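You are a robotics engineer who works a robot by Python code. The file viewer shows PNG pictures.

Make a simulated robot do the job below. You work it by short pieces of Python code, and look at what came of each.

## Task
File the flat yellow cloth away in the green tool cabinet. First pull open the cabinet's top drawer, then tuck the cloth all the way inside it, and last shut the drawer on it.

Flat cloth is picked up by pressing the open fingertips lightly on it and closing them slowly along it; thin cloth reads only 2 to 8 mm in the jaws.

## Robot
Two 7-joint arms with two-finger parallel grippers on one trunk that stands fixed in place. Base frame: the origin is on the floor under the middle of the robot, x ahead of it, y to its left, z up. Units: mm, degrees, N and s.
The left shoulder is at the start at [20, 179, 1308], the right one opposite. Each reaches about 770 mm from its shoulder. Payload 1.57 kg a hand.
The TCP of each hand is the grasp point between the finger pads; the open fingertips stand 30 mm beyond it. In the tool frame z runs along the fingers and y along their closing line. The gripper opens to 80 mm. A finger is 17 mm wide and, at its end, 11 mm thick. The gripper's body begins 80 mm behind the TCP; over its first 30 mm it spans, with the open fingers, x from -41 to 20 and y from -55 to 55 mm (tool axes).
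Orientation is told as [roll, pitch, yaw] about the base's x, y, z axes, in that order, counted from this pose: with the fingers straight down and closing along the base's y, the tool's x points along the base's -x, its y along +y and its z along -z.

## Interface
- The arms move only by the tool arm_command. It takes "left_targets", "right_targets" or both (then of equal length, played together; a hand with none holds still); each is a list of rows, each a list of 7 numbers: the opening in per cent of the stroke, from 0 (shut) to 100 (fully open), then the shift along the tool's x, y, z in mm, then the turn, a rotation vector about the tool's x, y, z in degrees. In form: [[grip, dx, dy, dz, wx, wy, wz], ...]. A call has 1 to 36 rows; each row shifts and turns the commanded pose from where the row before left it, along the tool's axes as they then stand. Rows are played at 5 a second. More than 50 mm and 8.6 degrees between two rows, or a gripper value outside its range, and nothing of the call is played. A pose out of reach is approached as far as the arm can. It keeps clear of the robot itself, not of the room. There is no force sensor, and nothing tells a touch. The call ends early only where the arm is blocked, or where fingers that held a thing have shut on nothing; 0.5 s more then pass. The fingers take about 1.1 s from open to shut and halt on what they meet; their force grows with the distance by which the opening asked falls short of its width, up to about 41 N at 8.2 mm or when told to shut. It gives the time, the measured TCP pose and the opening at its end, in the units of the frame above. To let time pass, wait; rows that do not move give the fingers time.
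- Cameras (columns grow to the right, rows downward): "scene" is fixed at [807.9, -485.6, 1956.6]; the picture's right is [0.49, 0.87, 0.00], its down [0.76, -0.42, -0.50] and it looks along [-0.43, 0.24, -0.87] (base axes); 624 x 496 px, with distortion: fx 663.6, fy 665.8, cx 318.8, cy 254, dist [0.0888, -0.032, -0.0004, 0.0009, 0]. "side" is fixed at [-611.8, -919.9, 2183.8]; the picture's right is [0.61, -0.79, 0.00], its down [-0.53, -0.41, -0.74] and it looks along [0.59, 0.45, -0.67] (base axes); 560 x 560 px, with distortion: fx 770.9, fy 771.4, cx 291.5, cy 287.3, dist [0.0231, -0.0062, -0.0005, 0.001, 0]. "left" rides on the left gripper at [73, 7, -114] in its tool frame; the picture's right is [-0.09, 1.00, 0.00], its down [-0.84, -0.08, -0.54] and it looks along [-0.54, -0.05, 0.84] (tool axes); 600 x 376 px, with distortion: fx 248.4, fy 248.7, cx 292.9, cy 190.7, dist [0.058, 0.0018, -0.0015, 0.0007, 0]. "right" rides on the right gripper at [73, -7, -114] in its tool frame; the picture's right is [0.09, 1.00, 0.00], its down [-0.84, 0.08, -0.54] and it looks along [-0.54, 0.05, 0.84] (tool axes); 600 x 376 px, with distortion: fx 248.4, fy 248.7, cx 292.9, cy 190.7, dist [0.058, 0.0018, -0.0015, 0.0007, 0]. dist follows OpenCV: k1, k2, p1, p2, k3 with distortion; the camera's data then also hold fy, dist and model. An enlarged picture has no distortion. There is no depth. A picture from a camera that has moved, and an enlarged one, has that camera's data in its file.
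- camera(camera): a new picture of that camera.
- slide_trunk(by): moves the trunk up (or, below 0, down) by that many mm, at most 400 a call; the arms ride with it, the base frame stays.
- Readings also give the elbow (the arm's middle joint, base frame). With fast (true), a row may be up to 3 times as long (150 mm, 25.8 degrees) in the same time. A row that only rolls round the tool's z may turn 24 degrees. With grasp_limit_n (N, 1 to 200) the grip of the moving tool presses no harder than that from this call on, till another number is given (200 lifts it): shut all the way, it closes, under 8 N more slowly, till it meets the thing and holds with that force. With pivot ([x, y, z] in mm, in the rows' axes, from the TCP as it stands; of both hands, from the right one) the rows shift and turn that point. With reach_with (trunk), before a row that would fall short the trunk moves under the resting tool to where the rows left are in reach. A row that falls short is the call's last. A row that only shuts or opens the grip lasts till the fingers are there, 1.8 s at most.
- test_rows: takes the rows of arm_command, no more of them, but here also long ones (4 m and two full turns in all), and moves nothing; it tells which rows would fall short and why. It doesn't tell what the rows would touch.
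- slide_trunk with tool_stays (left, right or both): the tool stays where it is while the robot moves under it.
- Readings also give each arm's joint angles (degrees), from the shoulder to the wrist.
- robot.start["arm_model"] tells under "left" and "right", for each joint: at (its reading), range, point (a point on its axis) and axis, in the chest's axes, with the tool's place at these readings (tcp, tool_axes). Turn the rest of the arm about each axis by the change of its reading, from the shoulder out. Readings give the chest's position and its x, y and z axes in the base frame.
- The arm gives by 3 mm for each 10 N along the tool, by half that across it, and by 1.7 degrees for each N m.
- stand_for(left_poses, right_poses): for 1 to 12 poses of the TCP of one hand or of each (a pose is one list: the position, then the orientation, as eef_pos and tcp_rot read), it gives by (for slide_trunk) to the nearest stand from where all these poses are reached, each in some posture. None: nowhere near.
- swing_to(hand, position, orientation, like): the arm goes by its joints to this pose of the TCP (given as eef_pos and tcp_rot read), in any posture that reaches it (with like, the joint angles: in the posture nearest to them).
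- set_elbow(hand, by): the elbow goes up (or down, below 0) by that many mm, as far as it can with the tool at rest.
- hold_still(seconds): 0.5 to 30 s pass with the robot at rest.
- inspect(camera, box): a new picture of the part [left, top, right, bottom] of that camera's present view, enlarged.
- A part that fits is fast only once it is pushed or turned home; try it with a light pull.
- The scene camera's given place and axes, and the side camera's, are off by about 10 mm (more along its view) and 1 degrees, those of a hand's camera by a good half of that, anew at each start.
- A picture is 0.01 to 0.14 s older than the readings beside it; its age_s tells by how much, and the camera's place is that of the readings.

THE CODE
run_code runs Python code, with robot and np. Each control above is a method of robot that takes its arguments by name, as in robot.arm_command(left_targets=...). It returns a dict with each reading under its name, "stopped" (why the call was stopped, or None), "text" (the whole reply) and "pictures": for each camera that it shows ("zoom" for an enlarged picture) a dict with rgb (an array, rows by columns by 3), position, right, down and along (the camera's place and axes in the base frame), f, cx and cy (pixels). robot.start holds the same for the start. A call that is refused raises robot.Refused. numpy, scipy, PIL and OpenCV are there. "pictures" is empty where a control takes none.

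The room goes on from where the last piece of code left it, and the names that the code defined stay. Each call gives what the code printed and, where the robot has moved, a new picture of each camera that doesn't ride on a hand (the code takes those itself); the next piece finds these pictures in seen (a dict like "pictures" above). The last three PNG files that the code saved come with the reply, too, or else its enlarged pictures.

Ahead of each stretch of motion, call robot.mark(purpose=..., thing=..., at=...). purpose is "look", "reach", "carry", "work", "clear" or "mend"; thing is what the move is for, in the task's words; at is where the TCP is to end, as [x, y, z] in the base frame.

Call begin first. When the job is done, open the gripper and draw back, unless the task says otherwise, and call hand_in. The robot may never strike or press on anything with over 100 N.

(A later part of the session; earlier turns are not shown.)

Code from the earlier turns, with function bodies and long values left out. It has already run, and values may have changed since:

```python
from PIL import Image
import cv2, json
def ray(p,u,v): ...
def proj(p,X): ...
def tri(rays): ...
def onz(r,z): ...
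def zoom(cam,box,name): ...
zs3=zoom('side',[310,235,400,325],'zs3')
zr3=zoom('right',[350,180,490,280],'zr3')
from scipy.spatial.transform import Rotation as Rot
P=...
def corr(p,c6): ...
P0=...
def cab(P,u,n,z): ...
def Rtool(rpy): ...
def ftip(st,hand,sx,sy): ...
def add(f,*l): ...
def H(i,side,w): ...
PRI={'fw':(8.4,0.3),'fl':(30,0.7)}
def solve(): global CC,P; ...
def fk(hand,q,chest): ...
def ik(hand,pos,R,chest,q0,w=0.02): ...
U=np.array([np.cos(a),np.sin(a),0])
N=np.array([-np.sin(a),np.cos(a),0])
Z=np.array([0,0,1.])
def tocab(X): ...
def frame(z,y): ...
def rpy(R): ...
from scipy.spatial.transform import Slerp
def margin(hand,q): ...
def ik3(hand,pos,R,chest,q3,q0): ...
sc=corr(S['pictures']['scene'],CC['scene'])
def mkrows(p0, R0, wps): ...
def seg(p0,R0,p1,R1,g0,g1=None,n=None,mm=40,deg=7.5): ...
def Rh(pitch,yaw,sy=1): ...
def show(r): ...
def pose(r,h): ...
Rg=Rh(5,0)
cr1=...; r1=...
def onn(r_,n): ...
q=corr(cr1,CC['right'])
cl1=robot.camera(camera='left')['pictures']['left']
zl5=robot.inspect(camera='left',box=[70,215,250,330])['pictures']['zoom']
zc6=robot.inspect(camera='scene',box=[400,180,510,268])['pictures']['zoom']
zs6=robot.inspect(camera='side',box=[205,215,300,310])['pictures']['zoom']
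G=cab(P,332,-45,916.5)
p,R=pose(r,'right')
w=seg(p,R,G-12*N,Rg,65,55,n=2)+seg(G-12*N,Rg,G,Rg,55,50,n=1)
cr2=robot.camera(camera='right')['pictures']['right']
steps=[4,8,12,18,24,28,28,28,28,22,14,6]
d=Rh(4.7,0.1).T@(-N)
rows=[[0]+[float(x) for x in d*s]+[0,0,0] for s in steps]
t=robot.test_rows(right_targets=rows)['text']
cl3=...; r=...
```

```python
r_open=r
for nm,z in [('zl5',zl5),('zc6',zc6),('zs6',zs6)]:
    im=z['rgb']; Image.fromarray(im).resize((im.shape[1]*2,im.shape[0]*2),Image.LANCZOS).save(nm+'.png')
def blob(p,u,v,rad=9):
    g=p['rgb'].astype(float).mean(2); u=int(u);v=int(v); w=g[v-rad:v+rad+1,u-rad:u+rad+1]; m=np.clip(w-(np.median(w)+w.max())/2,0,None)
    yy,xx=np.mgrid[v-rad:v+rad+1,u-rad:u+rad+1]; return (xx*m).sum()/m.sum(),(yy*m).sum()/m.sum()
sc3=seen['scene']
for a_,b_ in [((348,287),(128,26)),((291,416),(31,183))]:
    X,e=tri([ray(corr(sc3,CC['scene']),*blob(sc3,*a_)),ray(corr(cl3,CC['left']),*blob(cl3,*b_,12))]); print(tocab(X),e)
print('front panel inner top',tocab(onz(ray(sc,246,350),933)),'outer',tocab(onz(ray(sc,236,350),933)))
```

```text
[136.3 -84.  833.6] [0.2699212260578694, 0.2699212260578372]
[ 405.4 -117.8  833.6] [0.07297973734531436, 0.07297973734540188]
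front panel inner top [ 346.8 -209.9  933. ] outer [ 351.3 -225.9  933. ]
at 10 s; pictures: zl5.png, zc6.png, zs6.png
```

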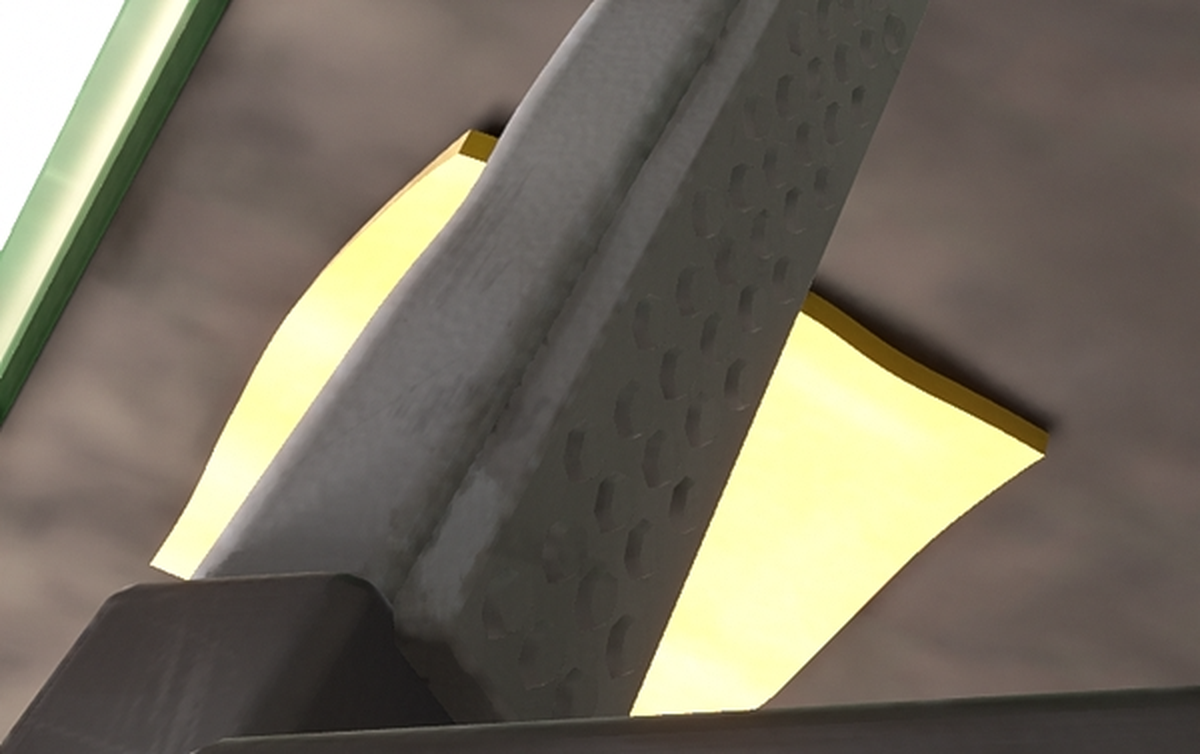

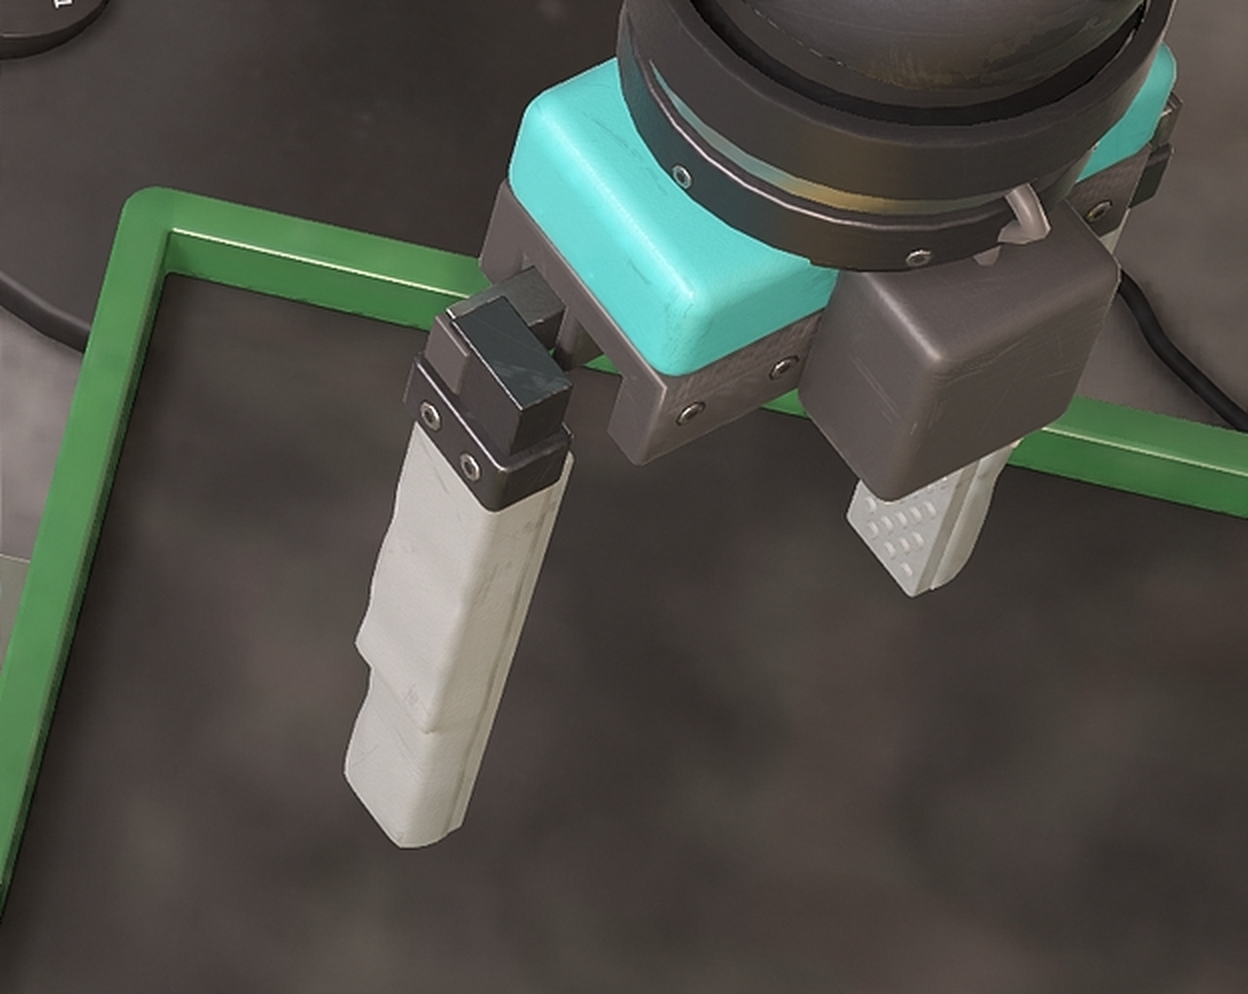

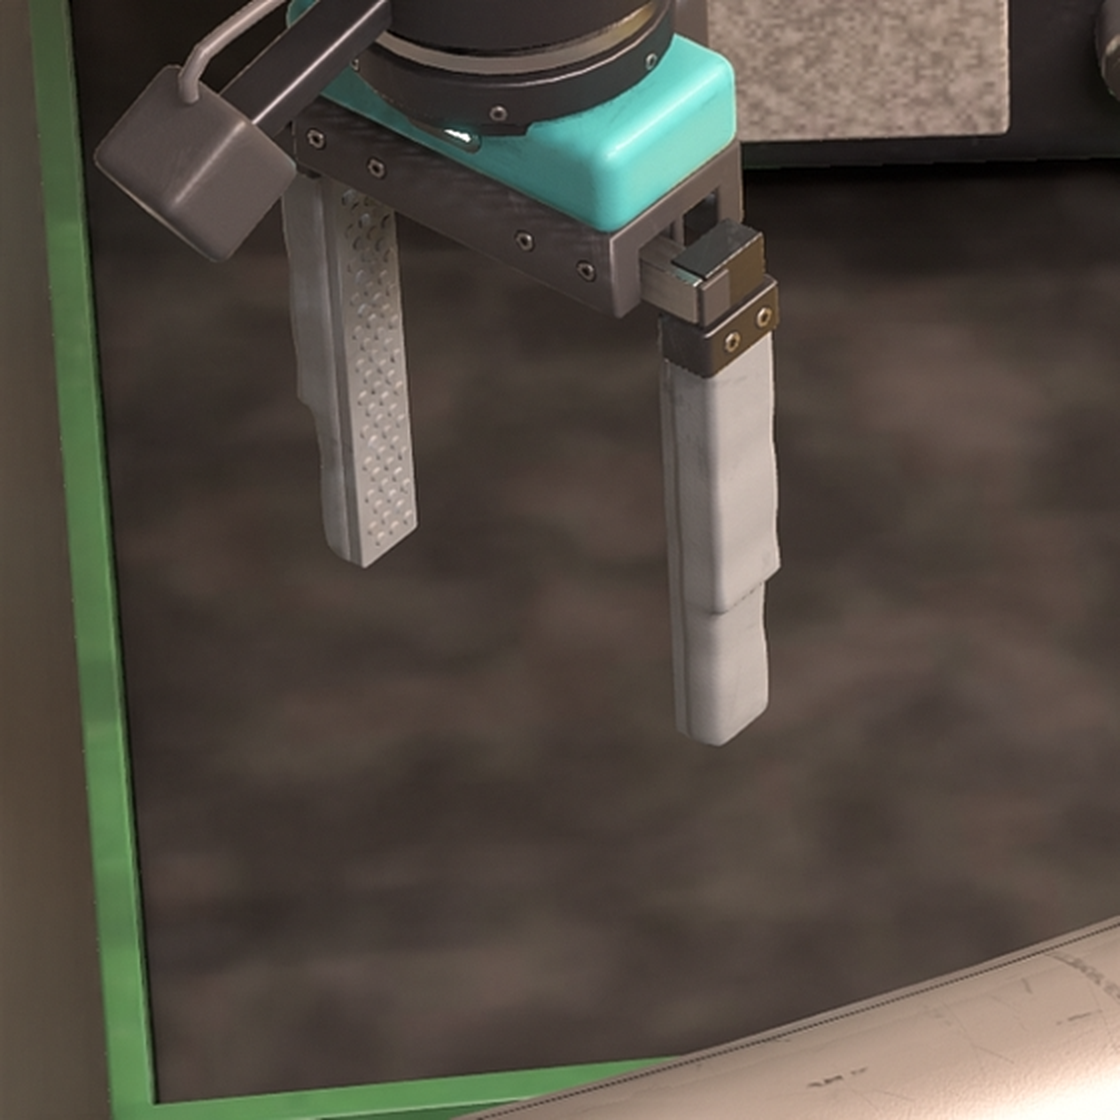

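```python
P0['th']=4
cl=lambda k,b=0:(lambda P:np.array([P[k+'x'],P[k+'y'],P['zc']-b*P['th']]))
add(cl('A'),('left',zl5,229,76.5));add(cl('A',1),('left',zl5,235,64.5),('side',zs3,96,342),('right',zr3,405,45))
add(cl('B'),('left',zl5,522.5,227.5));add(cl('B',1),('left',zl5,523.5,216.5))
add(cl('D'),('left',zl5,75,282))
add(ftip(r1,'left',1,-1),('scene',zc6,231,413))
add(ftip(r1,'left',1,1),('scene',zc6,456.5,298.5),('side',zs6,208.5,263.5))
add(ftip(r1,'left',-1,1),('scene',zc6,423.5,259),('side',zs6,181.5,284))
add(ftip(r1,'left',-1,-1),('side',zs6,338,365.5))
PRI['h1']=(926.5,0.8)
Pold=dict(P); solve(); Pn=P; P=Pold
cc=np.mean([[Pn[k+'x'],Pn[k+'y'],Pn['zc']] for k in 'ABCD'],0); print(cc,tocab(cc))
def Rl(az,tilt):
    h=np.array([np.cos(np.radians(az)),np.sin(np.radians(az)),0]); return frame(h*np.sin(np.radians(tilt))-Z*np.cos(np.radians(tilt)),np.cross(Z,h))
pL,RL=pose(r,'left')
for az,tilt,du in [(-36,28,0),(-36,25,0),(-36,22,0),(-36,25,-10),(-36,22,-10),(-40,25,-10),(-32,22,-10),(-32,20,-15),(-45,28,-10)]:
    Rc=Rl(az,tilt); low=Rc@np.array([8.5,0,30]); C=cc+du*U-6*Z-low
    w=seg(pL,RL,C+35*Z,Rc,100,80)+seg(C+35*Z,Rc,C,Rc,80)+seg(C,Rc,C+110*Z,Rc,80)
    qq,e=ik('left',C,Rc,np.array(r['chest position']),np.array(r['left_joint angles']))
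    print(az,tilt,du,qq,round(e,1),len(w),robot.test_rows(left_targets=mkrows(pL,RL,w))['text'][:200])
```

```text
{'Ox': (np.float64(279.0), np.float64(0.6)), 'Oy': (np.float64(-2.0), np.float64(0.7)), 'psi': (np.float64(-44.9), np.float64(0.1)), 'zr': (np.float64(968.4), np.float64(1.1)), 'zm': (np.float64(957.6), np.float64(1.3)), 'W': (np.float64(662.9), np.float64(3.4)), 'Dp': (np.float64(443.3), np.float64(1.8)), 'u0': (np.float64(40.8), np.float64(0.6)), 'u1': (np.float64(621.6), np.float64(1.5)), 'nf': (np.float64(-42.1), np.float64(0.6)), 'nb': (np.float64(-8.7), np.float64(0.8)), 'h1': (np.float64(926.1), np.float64(0.7)), 'lip': (np.float64(22.7), np.float64(0.6)), 'h2': (np.float64(817.3), np.float64(1.1)), 'h3': (np.float64(710.4), np.float64(1.4)), 'h4': (np.float64(600.5), np.float64(2.2)), 'h5': (np.float64(492.8), np.float64(5.8)), 'h6': (np.float64(255.5), np.float64(6.5)), 'zc': (np.float64(963.5), np.float64(0.8)), 'Ax': (np.float64(487.1), np.float64(0.6)), 'Ay': (np.float64(-154.4), np.float64(0.5)), 'Bx': (np.float64(567.7), np.float64(0.7)), 'By': (np.float64(-83.5), np.float64(0.6)), 'Cx': (np.float64(665.5), np.float64(0.8)), 'Cy': (np.float64(-186.2), np.float64(0.8)), 'Dx': (np.float64(583.6), np.float64(0.7)), 'Dy': (np.float64(-256.8), np.float64(0.6)), 'fw': (np.float64(8.3), np.float64(0.1)), 'fl': (np.float64(29.8), np.float64(0.6)), 'th': (np.float64(4.5), np.float64(0.9))}
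scene [  0.4  -0.4  -0.2  -3.6  -6.7 -10.1]
side [ -0.3  -0.9   0.    7.5   0.8 -13.5]
left [-0.1 -0.   0.1  4.7 -2.8  1.8]
right [ 0.2  0.4  0.2 -4.1  3.8 -2. ]
rms 1.4567801377879748 [(58, 'scene', [2.3, -4.2]), (67, 'scene', [3.6, 0.6]), (68, 'left', [4.7, -1.5]), (69, 'left', [5.1, -0.9]), (75, 'left', [-4.2, 0.6]), (79, 'right', [-4.2, -0.7]), (81, 'left', [-0.4, 3.6]), (82, 'left', [-1.4, 4.5]), (83, 'scene', [3.6, -3.3])]
[ 576.  -170.2  963.5] [328.6  89.1 963.5]
-36 28 0 [  93.4  -14.3  -91.2   35.6  -93.6   64.4 -164.6] 0.0 11 left hand would fall short: row 11 (row 11: joint 7 at its end (1 is at the shoulder); short by 24.0 mm and 0.0 degrees; the last pose is in reach with the trunk moved by 50.0 mm; with reach_with the 
-36 25 0 [  93.7  -20.5  -90.9   22.8  -90.1   67.4 -172. ] 1.8 10 left hand would fall short: row 6, 9, 10 (row 6: joint 7 at its end (1 is at the shoulder); short by 6.0 mm and 1.0 degrees; the last pose is in reach with the trunk moved by 100.0 mm; with reach_with
-36 22 0 [  94.   -21.1  -90.6   22.   -90.    69.7 -172. ] 11.5 11 left hand would fall short: row 7, 10, 11 (row 7: joint 2, 7 at its end (1 is at the shoulder); short by 23.0 mm and 4.0 degrees; no clear posture reaches the last pose from here; it does with the too
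-36 25 -10 [  93.8  -15.   -90.8   33.6  -92.2   67.8 -166.3] 0.1 10 left hand would fall short: row 10 (row 10: joint 7 at its end (1 is at the shoulder); short by 36.0 mm and 0.0 degrees; the last pose is in reach with the trunk moved by 50.0 mm; with reach_with the 
-36 22 -10 [  94.1  -20.2  -90.3   23.2  -90.    70.7 -172. ] 3.8 10 left hand would fall short: row 6, 9, 10 (row 6: joint 2, 7 at its end (1 is at the shoulder); short by 10.0 mm and 2.0 degrees; the last pose is in reach with the trunk moved by 150.0 mm; with reach_
-40 25 -10 [  93.5  -14.8  -89.7   32.7  -91.1   67.7 -171.8] 0.1 11 left hand would fall short: row 10, 11 (row 10: joint 7 at its end (1 is at the shoulder); short by 17.0 mm and 0.0 degrees; the last pose is in reach with the trunk moved by 50.0 mm; with reach_with 
-32 22 -10 [  94.1  -23.   -90.3   18.4  -90.7   71.1 -170. ] 2.0 10 left hand would fall short: row 6, 9, 10 (row 6: joint 2 at its end (1 is at the shoulder); short by 9.0 mm and 1.0 degrees; the last pose is in reach with the trunk moved by 150.0 mm; with reach_with
-32 20 -15 [  94.3  -23.   -90.1   18.1  -90.4   73.  -170.4] 4.6 10 left hand would fall short: row 6, 9, 10 (row 6: joint 2 at its end (1 is at the shoulder); short by 13.0 mm and 2.0 degrees; no clear posture reaches the last pose from here; it does with the tool tu
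-45 28 -10 [  93.5   -8.7  -91.4   43.2  -90.1   63.3 -172. ] 2.2 12 left hand would fall short: row 8, 11, 12 (row 8: joint 7 at its end (1 is at the shoulder); short by 4.0 mm and 1.0 degrees; another posture of the arm reaches the last pose; with reach_with the robo
at 10 s; pictures: scene, side
```

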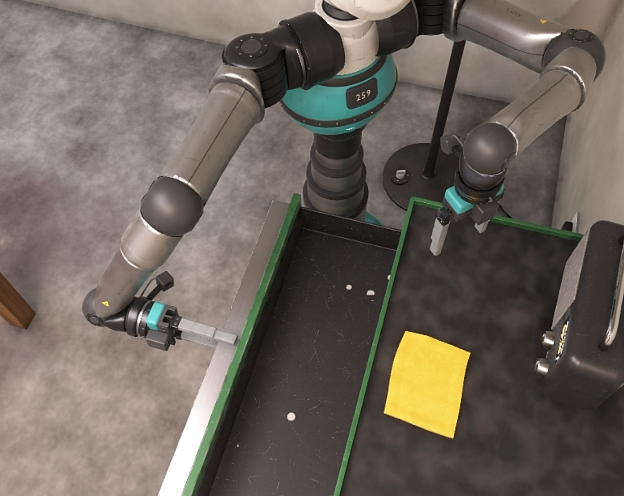

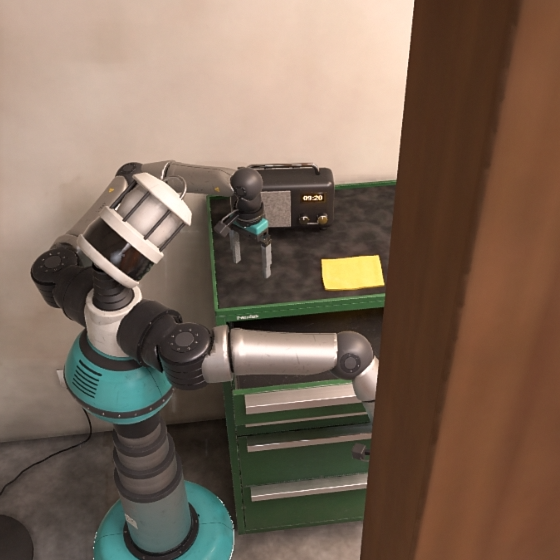

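```python
for az,tilt,du in [(-33,28,-6)]:
  Rc=Rl(az,tilt); low=Rc@np.array([8.5,0,30]); C=cc+du*U-6*Z-low
  for up,npl,az2,t2 in [(200,-110,-33,28),(230,-110,-33,28),(200,-110,-45,20),(230,-110,-45,20),(200,-110,-40,10),(200,-110,-45,0),(170,-110,-40,10),(260,-110,-45,25)]:
    Rp=Rl(az2,t2); Dp_=cab(P,up,npl,850)-Rp@np.array([0,0,30]); L1=C-110*Rc[:,2]; L2=Dp_.copy(); L2[2]=1075
    w=seg(pL,RL,C-35*Rc[:,2],Rc,100,80)+seg(C-35*Rc[:,2],Rc,C,Rc,80)+seg(C,Rc,L1,Rc,80)+seg(L1,Rc,L2,Rp,80)+seg(L2,Rp,Dp_,Rp,80)
    qq,e=ik('left',Dp_,Rp,np.array(r['chest position']),np.array(r['left_joint angles']))
    pts=tocab(fk('left',qq,np.array(r['chest position']))[2])
    print(up,npl,az2,t2,qq,round(e,1),'elb',pts[3],'wr',pts[5],len(w),robot.test_rows(left_targets=mkrows(pL,RL,w))['text'][:170])
```

```text
200 -110 -33 28 [  84.6   -9.9 -102.6   96.2 -124.9   73.   -98.7] 0.0 elb [ -57.    87.2 1116.1] wr [  89.7 -133.2 1061.9] 21 every row is in reach
230 -110 -33 28 [  85.2  -13.6 -102.8   87.1 -122.    69.5 -103.5] 0.0 elb [ -48.    70.7 1119.4] wr [ 119.7 -133.2 1061.9] 20 every row is in reach
200 -110 -45 20 [  85.7   -9.3 -100.4   89.6 -111.6   69.3 -120.7] 0.0 elb [ -57.8   90.  1122.8] wr [ 117.9 -109.9 1075.5] 21 every row is in reach
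230 -110 -45 20 [  85.7  -13.6 -100.4   79.5 -108.6   67.4 -126.7] 0.0 elb [ -47.5   70.6 1123.3] wr [ 147.9 -109.9 1075.5] 20 every row is in reach
200 -110 -40 10 [  86.1  -15.5  -98.7   76.1 -100.    75.7 -126.4] 0.0 elb [ -43.2   61.9 1126. ] wr [ 158.5 -113.6 1086.4] 21 every row is in reach
200 -110 -45 0 [  84.9  -22.7  -97.1   58.5  -91.4   83.2 -143.3] 0.0 elb [ -30.7   27.  1122.5] wr [ 200. -110. 1090.] 20 left hand would fall short: row 15 (row 15: joint 2 at its end (1 is at the shoulder); short by 5.0 mm and 1.0 degrees; another posture of the arm reaches the last pose; 
170 -110 -40 10 [  86.2  -11.   -98.7   86.6 -102.    76.7 -120.2] 0.0 elb [ -53.3   82.5 1126.1] wr [ 128.5 -113.6 1086.4] 21 every row is in reach
260 -110 -45 25 [  85.2  -15.6 -101.6   75.1 -112.1   62.6 -126.9] 0.0 elb [ -43.6   61.6 1120.2] wr [ 158.6 -109.8 1067.5] 20 every row is in reach
at 10 s; pictures: scene, side
```

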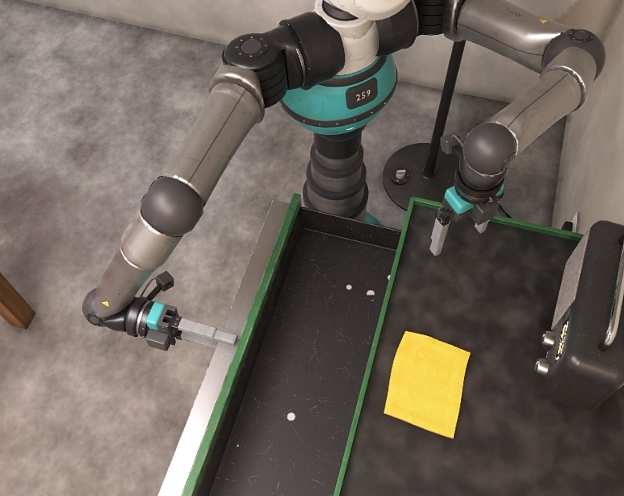

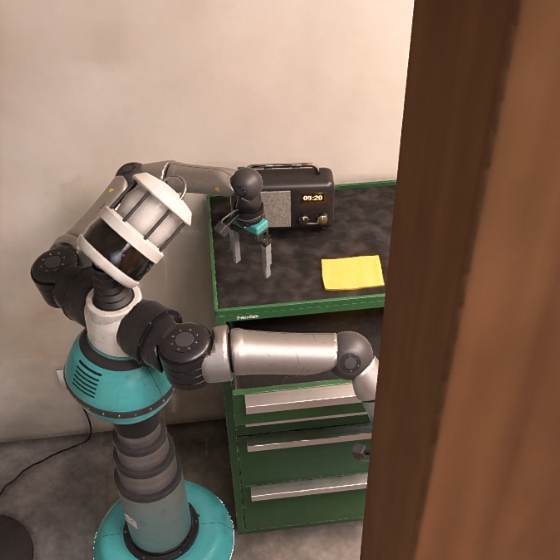

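```python
Rc=Rl(-33,28); low=Rc@np.array([8.5,0,30]); C=cc-6*U-6*Z-low
robot.mark(purpose='reach',thing='flat yellow cloth',at=[float(x) for x in C])
pre=C-30*Rc[:,2]
sl=Slerp([0,1],Rot.from_matrix([RL,Rc]))
w=[(pL+(pre-pL)*s,sl(s).as_matrix(),100-20*s) for s in (0.08,0.22,0.38,0.54,0.7,0.85,0.95,1.0)]
r=robot.arm_command(left_targets=mkrows(pL,RL,w)); show(r); r4=r
cl4=robot.camera(camera='left')['pictures']['left']
im=cv2.resize(cl4['rgb'],None,fx=2,fy=2,interpolation=cv2.INTER_CUBIC); q=corr(cl4,CC['left'])
for uv in proj(q,[cl(k)(Pn) for k in 'ABCD']): print(uv*2); cv2.circle(im,tuple((uv*2+0.5).round().astype(int).tolist()),2,(255,0,0),-1)
Image.fromarray(im).save('l4.png')
zc8=zoom('scene',[340,315,510,450],'zc8'); zs8=zoom('side',[300,215,400,315],'zs8')
print(pre,rpy(Rc))
```

```text
stopped None t 13.0 chest [1.4, -1.2, 1149.0]
left [554.3, -155.1, 1015.5] [ 302.6   84.5 1015.5] [0.1, -28.0, -33.0] w 64.5 q [95.2, -8.3, -87.0, 48.8, -99.7, 69.6, -154.0] elb [ -62.4   94.9 1178.7]
right [329.9, -423.5, 916.4] [ 333.1 -264.   916.4] [86.6, -0.1, -45.1] w 25.2 q [96.4, 48.7, 146.5, 76.0, 92.3, 115.9, 107.5] elb [ 231.9 -341.2 1146.2]
[362.3  68.7]
[806.2 140.8]
[655.2 395.4]
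[434.6 383.4]
zc8 (497, 624, 3) 2456.2 -77.9 -222.3
zs8 (560, 560, 3) 4318.0 -47.4 404.5
[ 554.4 -154.7 1014.5] [  0. -28. -33.]
at 13 s; pictures: scene, side, l4.png, zc8.png, zs8.png
```

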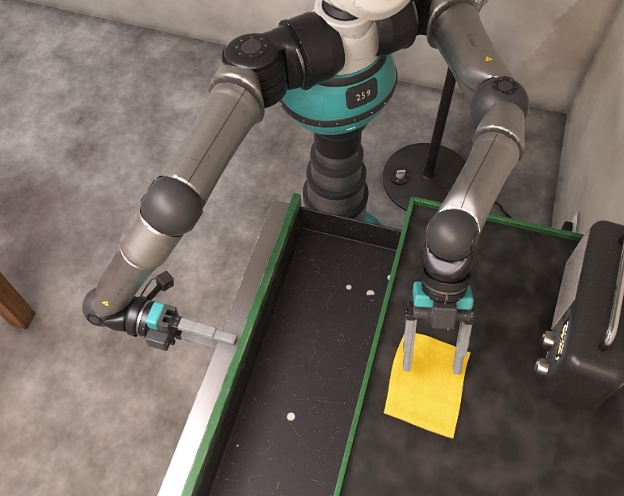

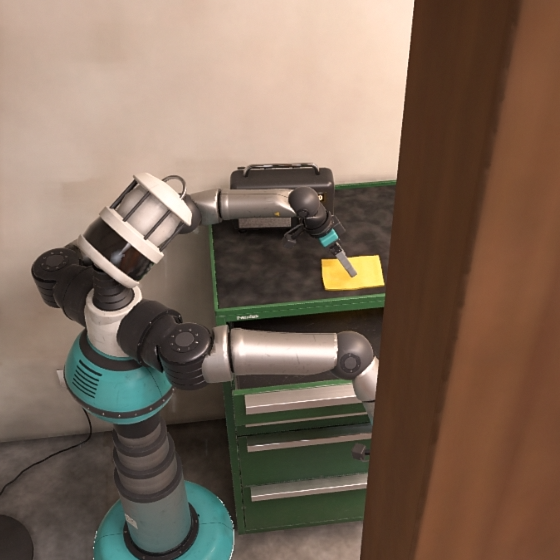

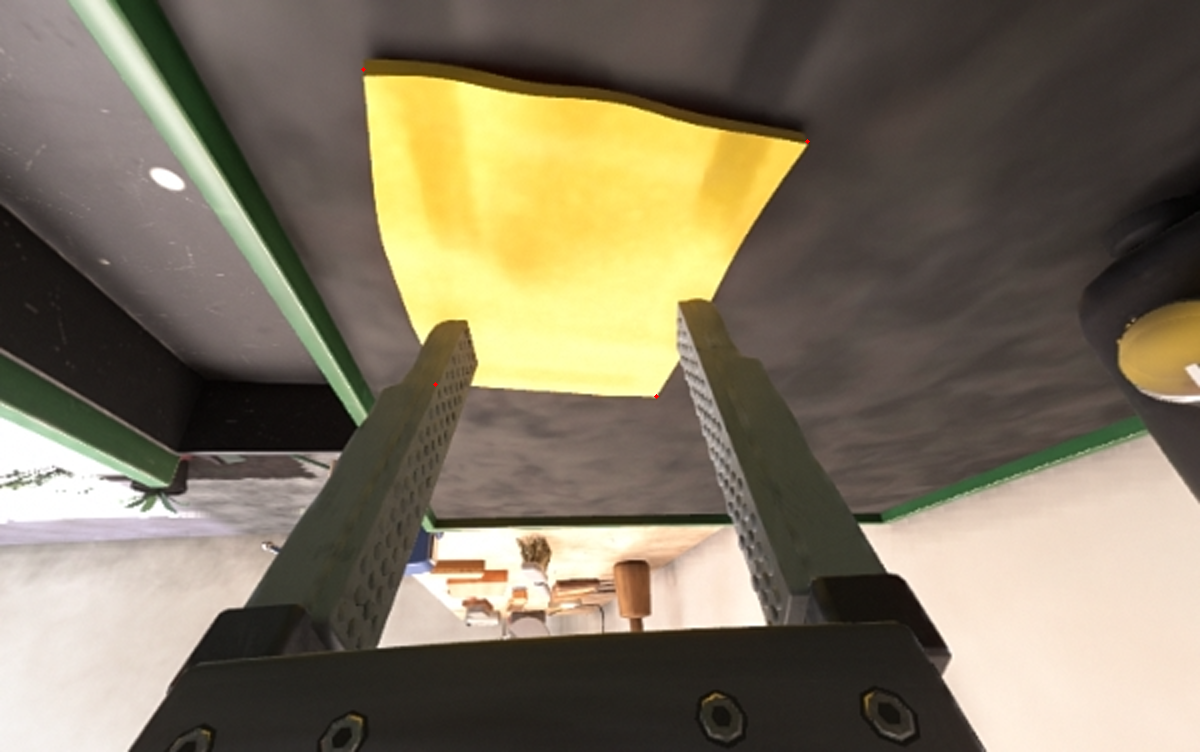

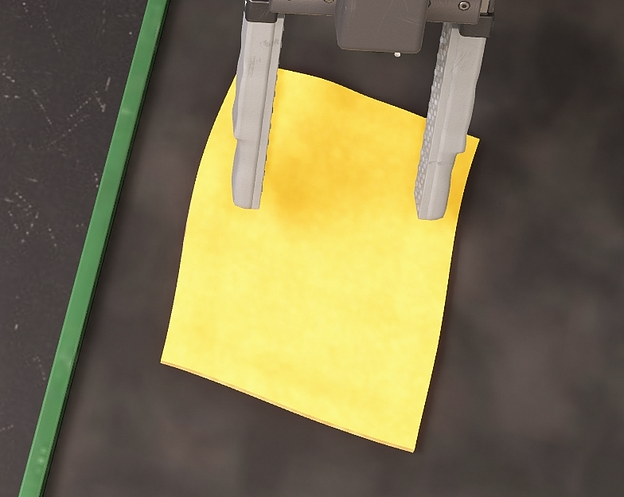

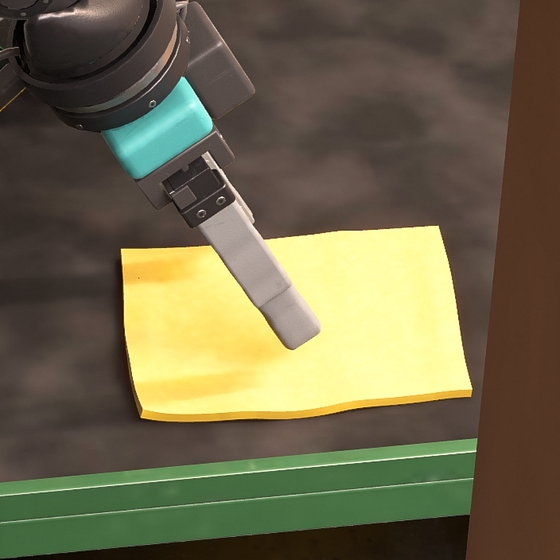

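```python
p,R=pose(r,'left'); C1=C+1.0*Z
w=[(p+(C1-p)*s,Rc,80) for s in (0.45,0.75,0.92,1.0)]+[(C1,Rc,g) for g in (80,74,68,62,55,48,41,34,27,20,13,6,0)]
r=robot.arm_command(left_targets=mkrows(p,R,w)); show(r); print(C1)
cl5=robot.camera(camera='left')['pictures']['left']; Image.fromarray(cl5['rgb']).resize((1200,752),Image.LANCZOS).save('l5.png')
zc9=zoom('scene',[340,315,510,450],'zc9'); zs9=zoom('side',[300,215,400,315],'zs9')
```

```text
stopped None t 23.1 chest [0.8, -1.2, 1149.0]
left [567.3, -163.1, 994.0] [317.4  88.1 994. ] [-0.3, -28.7, -33.1] w 6.9 q [92.6, -11.7, -87.5, 41.5, -100.1, 66.2, -157.9] elb [ -51.6   78.5 1162.8]
right [329.5, -423.9, 916.4] [ 333.1 -264.5  916.4] [86.6, -0.1, -45.1] w 25.2 q [96.3, 48.8, 146.6, 75.9, 92.3, 115.8, 107.6] elb [ 232.5 -345.3 1143.7]
[ 566.2 -162.4  989. ]
zc9 (497, 624, 3) 2456.2 -77.9 -222.3
zs9 (560, 560, 3) 4318.0 -47.4 404.5
at 23 s; pictures: scene, side, l5.png, zc9.png, zs9.png
```

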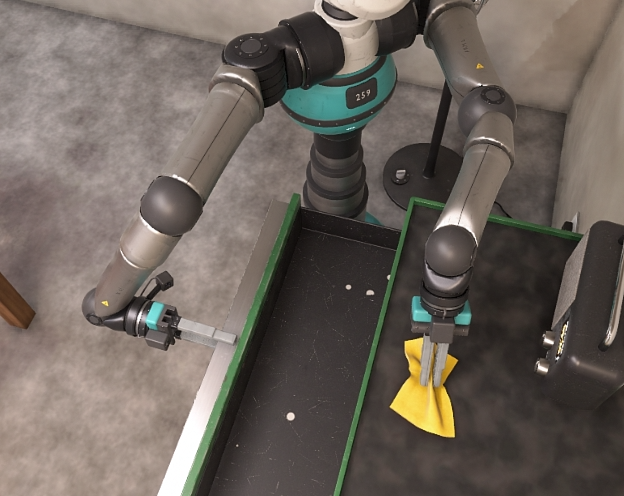

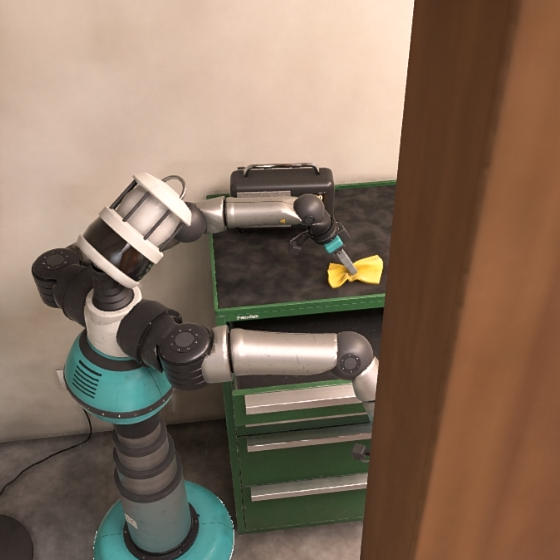

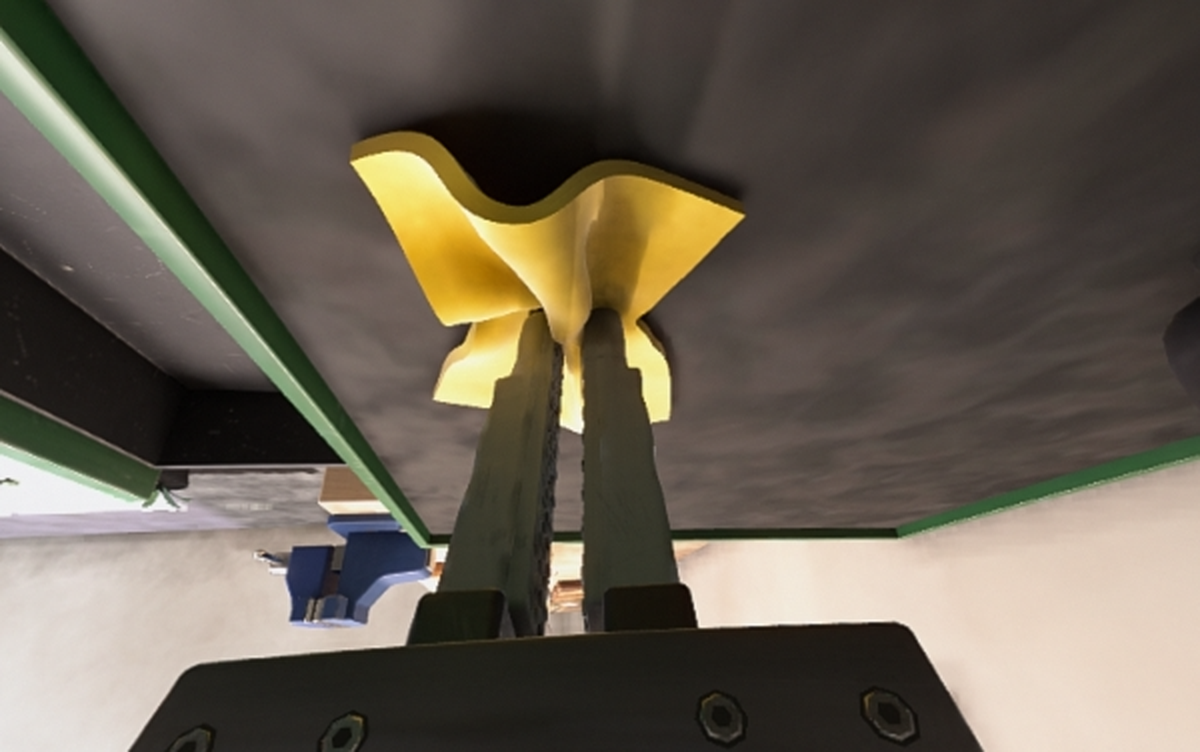

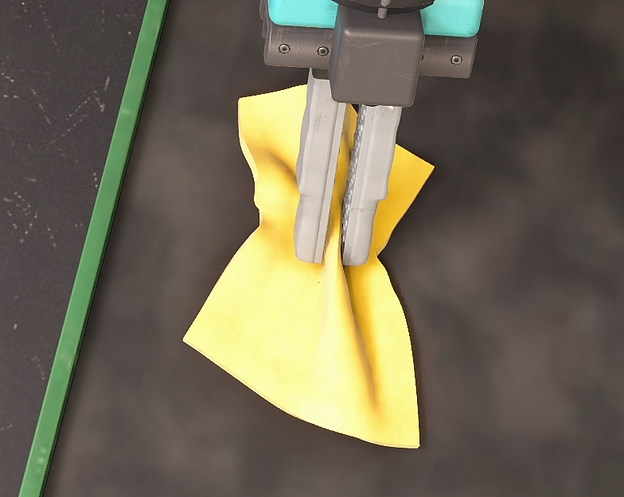

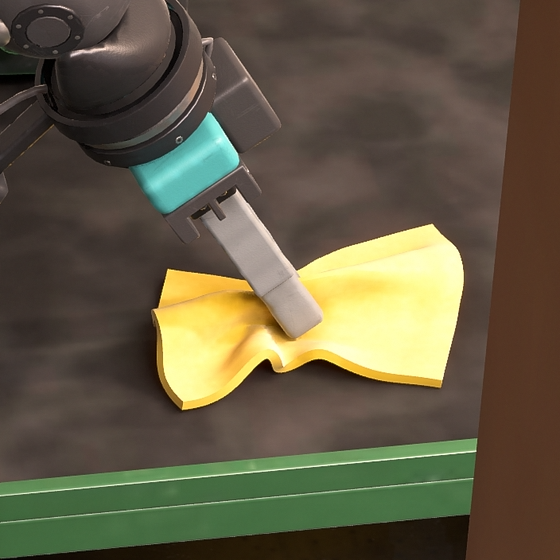

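```python
from scipy.interpolate import CubicSpline
Rp=Rl(-38,25); lowp=Rp@np.array([8.5,0,30])
PL=cab(P,232,-112,846)-lowp
robot.mark(purpose='carry',thing='flat yellow cloth',at=[float(x) for x in PL])
p,R=pose(r,'left')
over=PL+140*Z
kp=np.array([p,cab(P,303,84,1035),cab(P,272,45,1075),cab(P,240,-45,1078),cab(P,225,-105,1040),over])
ds=np.r_[0,np.cumsum(np.linalg.norm(np.diff(kp,axis=0),axis=1))]; cs=CubicSpline(ds/ds[-1],kp,bc_type='natural')
sl=Slerp([0,1],Rot.from_matrix([R,Rp]))
ss=np.linspace(0,1,15)[1:]; ss=0.4*ss+0.6*(3*ss**2-2*ss**3)
w=[(cs(s),sl(min(s,1)).as_matrix(),0) for s in ss]
rows=mkrows(p,R,w)
t=robot.test_rows(left_targets=rows)['text']; print(t)
if 'every row' in t:
    r=robot.arm_command(left_targets=rows); show(r); print(over,rpy(Rp))
    cl6=robot.camera(camera='left')['pictures']['left']; Image.fromarray(cl6['rgb']).resize((1200,752),Image.LANCZOS).save('l6.png')
    zc10=zoom('scene',[220,230,440,410],'zc10'); zs10=zoom('side',[270,250,390,370],'zs10')
```

```text
every row is in reach
stopped None t 26.3 chest [1.3, -1.3, 1149.0]
left [359.1, -242.6, 1011.7] [ 226.1 -115.2 1011.7] [0.2, -24.3, -38.1] w 6.0 q [100.6, -13.9, -89.3, 82.3, -100.8, 77.2, -119.2] elb [ -51.4   66.7 1197.8]
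right [330.4, -424.1, 917.1] [ 333.9 -264.   917.1] [86.6, -0.1, -45.1] w 25.2 q [96.4, 48.8, 146.5, 76.0, 92.3, 115.9, 107.5] elb [ 232.5 -345.3 1143.7]
[ 361.7 -241.4 1016.8] [  0. -25. -38.]
zc10 (497, 624, 3) 1844.8 281.1 66.4
zs10 (560, 560, 3) 3598.9 100.4 174.0
at 27 s; pictures: scene, side, l6.png, zc10.png, zs10.png
```

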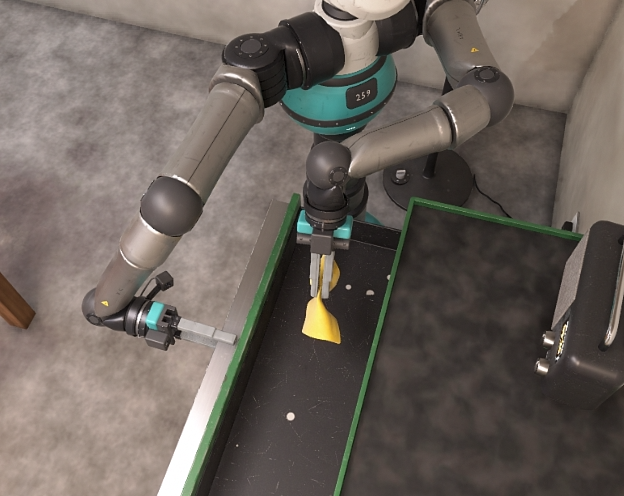

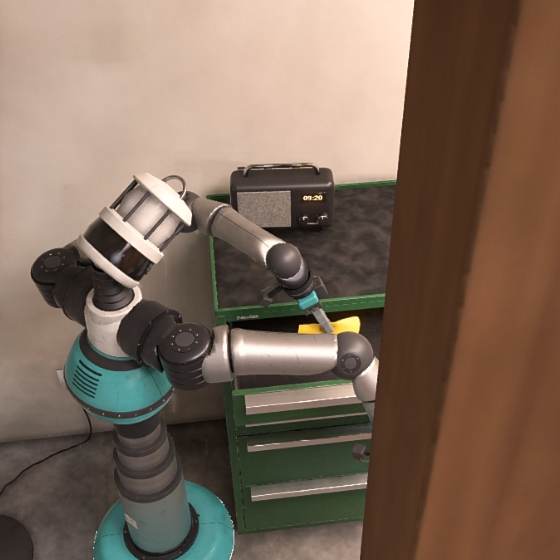

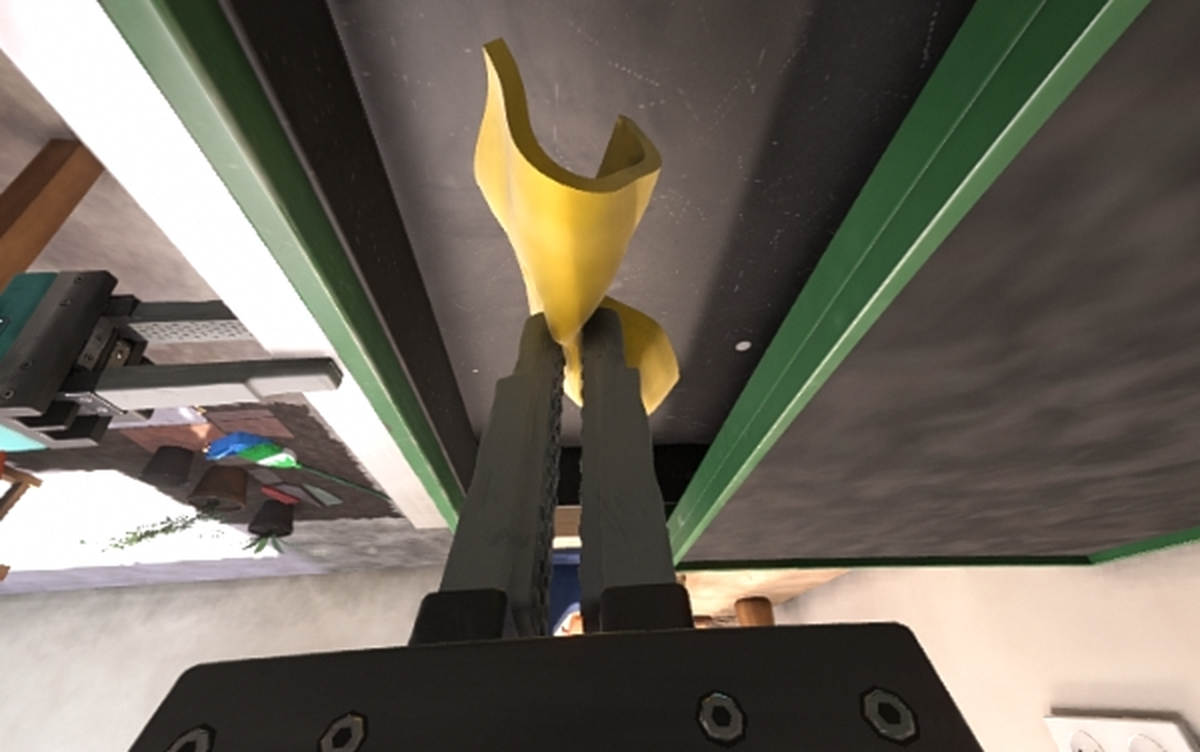

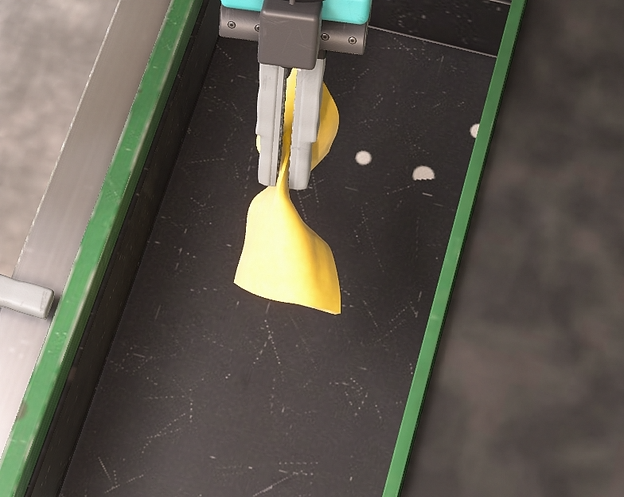

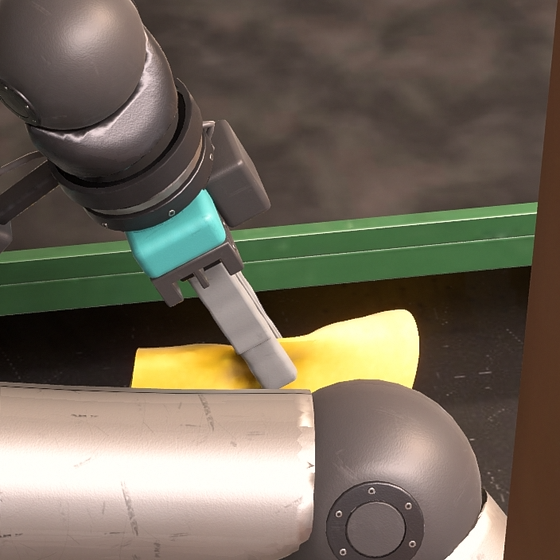

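```python
p,R=pose(r,'left'); PL=cab(P,240,-108,848)-R@np.array([8.5,0,30])
robot.mark(purpose='carry',thing='flat yellow cloth',at=[float(x) for x in PL])
w=[(p+(PL-p)*s,R,0) for s in (0.1,0.28,0.48,0.66,0.8,0.9,0.96,1.0)]
r=robot.arm_command(left_targets=mkrows(p,R,w)); show(r); print(PL)
if r['stopped'] is None:
    HOME=cab(P,150,-40,1085)
    robot.mark(purpose='clear',thing='flat yellow cloth',at=[float(x) for x in PL])
    r=robot.arm_command(left_targets=[[70,0,0,0,0,0,0]]); show(r)
cl7=robot.camera(camera='left')['pictures']['left']; Image.fromarray(cl7['rgb']).resize((1200,752),Image.LANCZOS).save('l7.png')
zc11=zoom('scene',[220,230,440,410],'zc11')
```

```text
stopped None t 28.8 chest [0.1, -0.8, 1148.5]
left [372.2, -242.5, 880.0] [ 235.3 -105.9  880. ] [0.2, -24.3, -38.1] w 6.0 q [86.6, -15.4, -102.0, 78.1, -113.1, 66.1, -117.1] elb [ -45.4   63.  1126.7]
right [330.4, -424.2, 917.1] [ 334.  -264.1  917.1] [86.6, -0.1, -45.1] w 25.2 q [96.5, 48.8, 146.4, 76.1, 92.3, 115.9, 107.5] elb [ 232.5 -345.3 1143.7]
[ 370.4 -244.5  878.8]
stopped None t 29.8 chest [0.1, -0.8, 1148.5]
left [371.4, -243.7, 879.6] [ 235.6 -107.3  879.6] [0.2, -24.3, -38.0] w 56.3 q [86.6, -15.5, -102.0, 78.0, -113.0, 66.2, -117.1] elb [ -44.5   63.3 1125.3]
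right [330.4, -424.2, 917.1] [ 334.  -264.1  917.1] [86.6, -0.1, -45.1] w 25.2 q [96.5, 48.8, 146.4, 76.1, 92.3, 115.9, 107.5] elb [ 232.5 -345.3 1143.7]
zc11 (497, 624, 3) 1844.8 281.1 66.4
at 30 s; pictures: scene, side, l7.png, zc11.png
```

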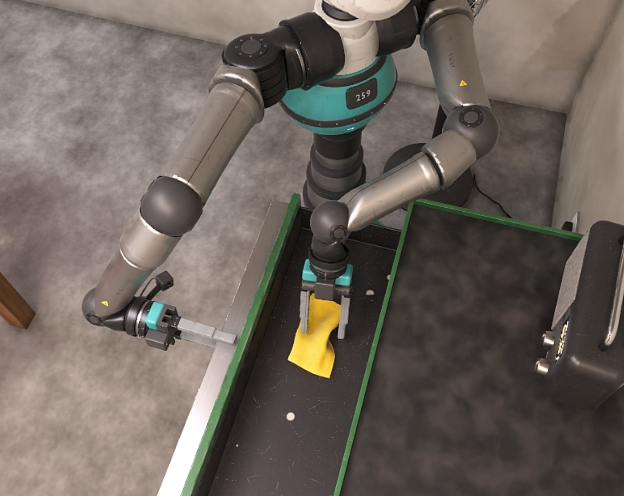

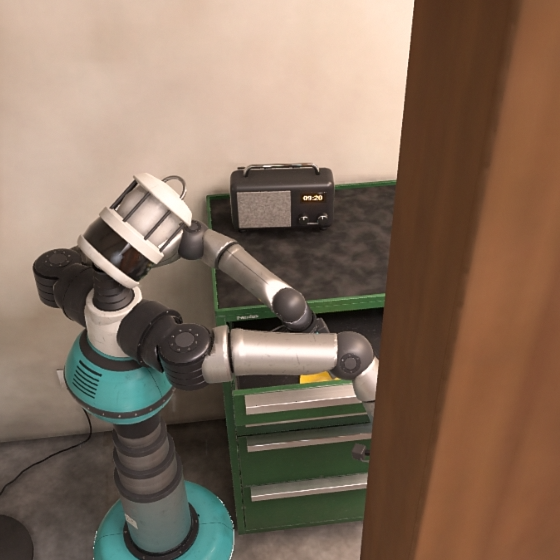

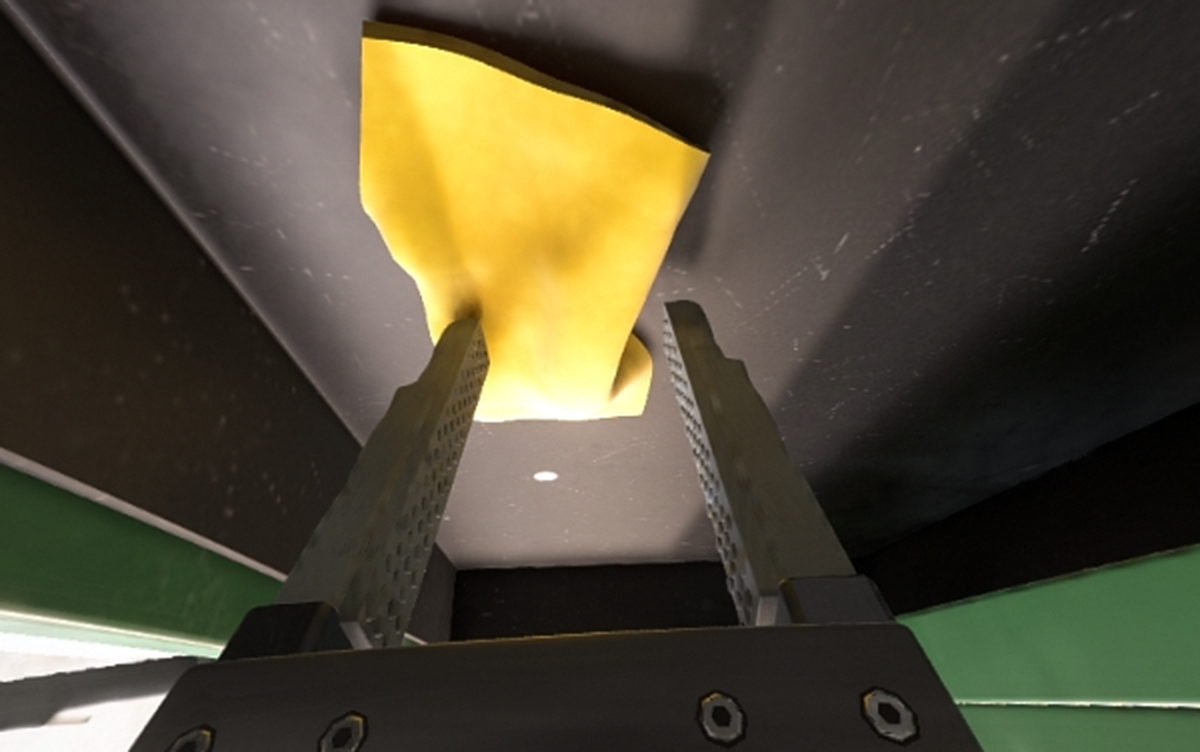

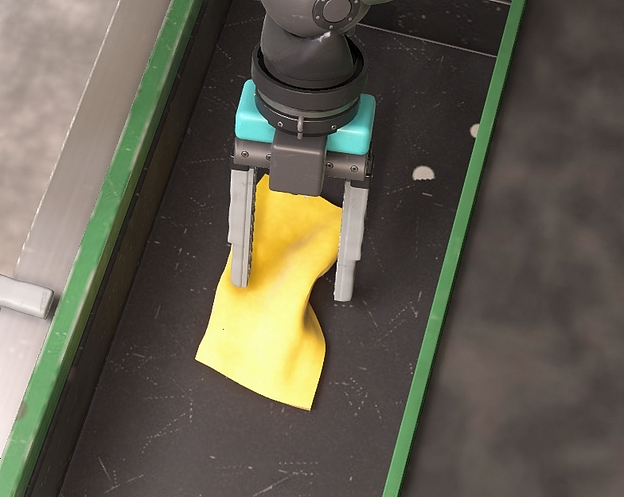

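```python
p,R=pose(r,'left'); HOME=cab(P,150,60,1095)
robot.mark(purpose='clear',thing='flat yellow cloth',at=[float(x) for x in HOME])
kp=np.array([p,cab(P,215,-107,950),cab(P,192,-92,1025),cab(P,168,-25,1080),HOME])
ds=np.r_[0,np.cumsum(np.linalg.norm(np.diff(kp,axis=0),axis=1))]; cs=CubicSpline(ds/ds[-1],kp,bc_type='natural')
ss=np.linspace(0,1,12)[1:]; ss=0.4*ss+0.6*(3*ss**2-2*ss**3)
w=[(cs(s),R,70 if s<0.4 else min(100,70+30*(s-0.35)/0.4)) for s in ss]
rows=mkrows(p,R,w)
t=robot.test_rows(left_targets=rows)['text']; print(t)
if 'every row' in t:
    r=robot.arm_command(left_targets=rows); show(r)
    cl8=robot.camera(camera='left')['pictures']['left']; Image.fromarray(cl8['rgb']).resize((1200,752),Image.LANCZOS).save('l8.png')
    zc12=zoom('scene',[220,230,440,410],'zc12')
```

```text
every row is in reach
stopped None t 32.4 chest [0.2, -0.7, 1148.5]
left [428.2, -61.5, 1092.4] [ 147.2   61.8 1092.4] [0.1, -24.5, -38.0] w 79.7 q [104.4, 19.0, -80.8, 98.1, -91.1, 83.5, -137.0] elb [-165.6  187.  1223.2]
right [330.3, -424.3, 917.0] [ 334.  -264.3  917. ] [86.7, -0.1, -45.1] w 25.3 q [96.4, 48.9, 146.5, 75.9, 92.2, 116.0, 107.6] elb [ 232.  -344.6 1142.3]
zc12 (497, 624, 3) 1844.8 281.1 66.4
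at 32 s; pictures: scene, side, l8.png, zc12.png
```

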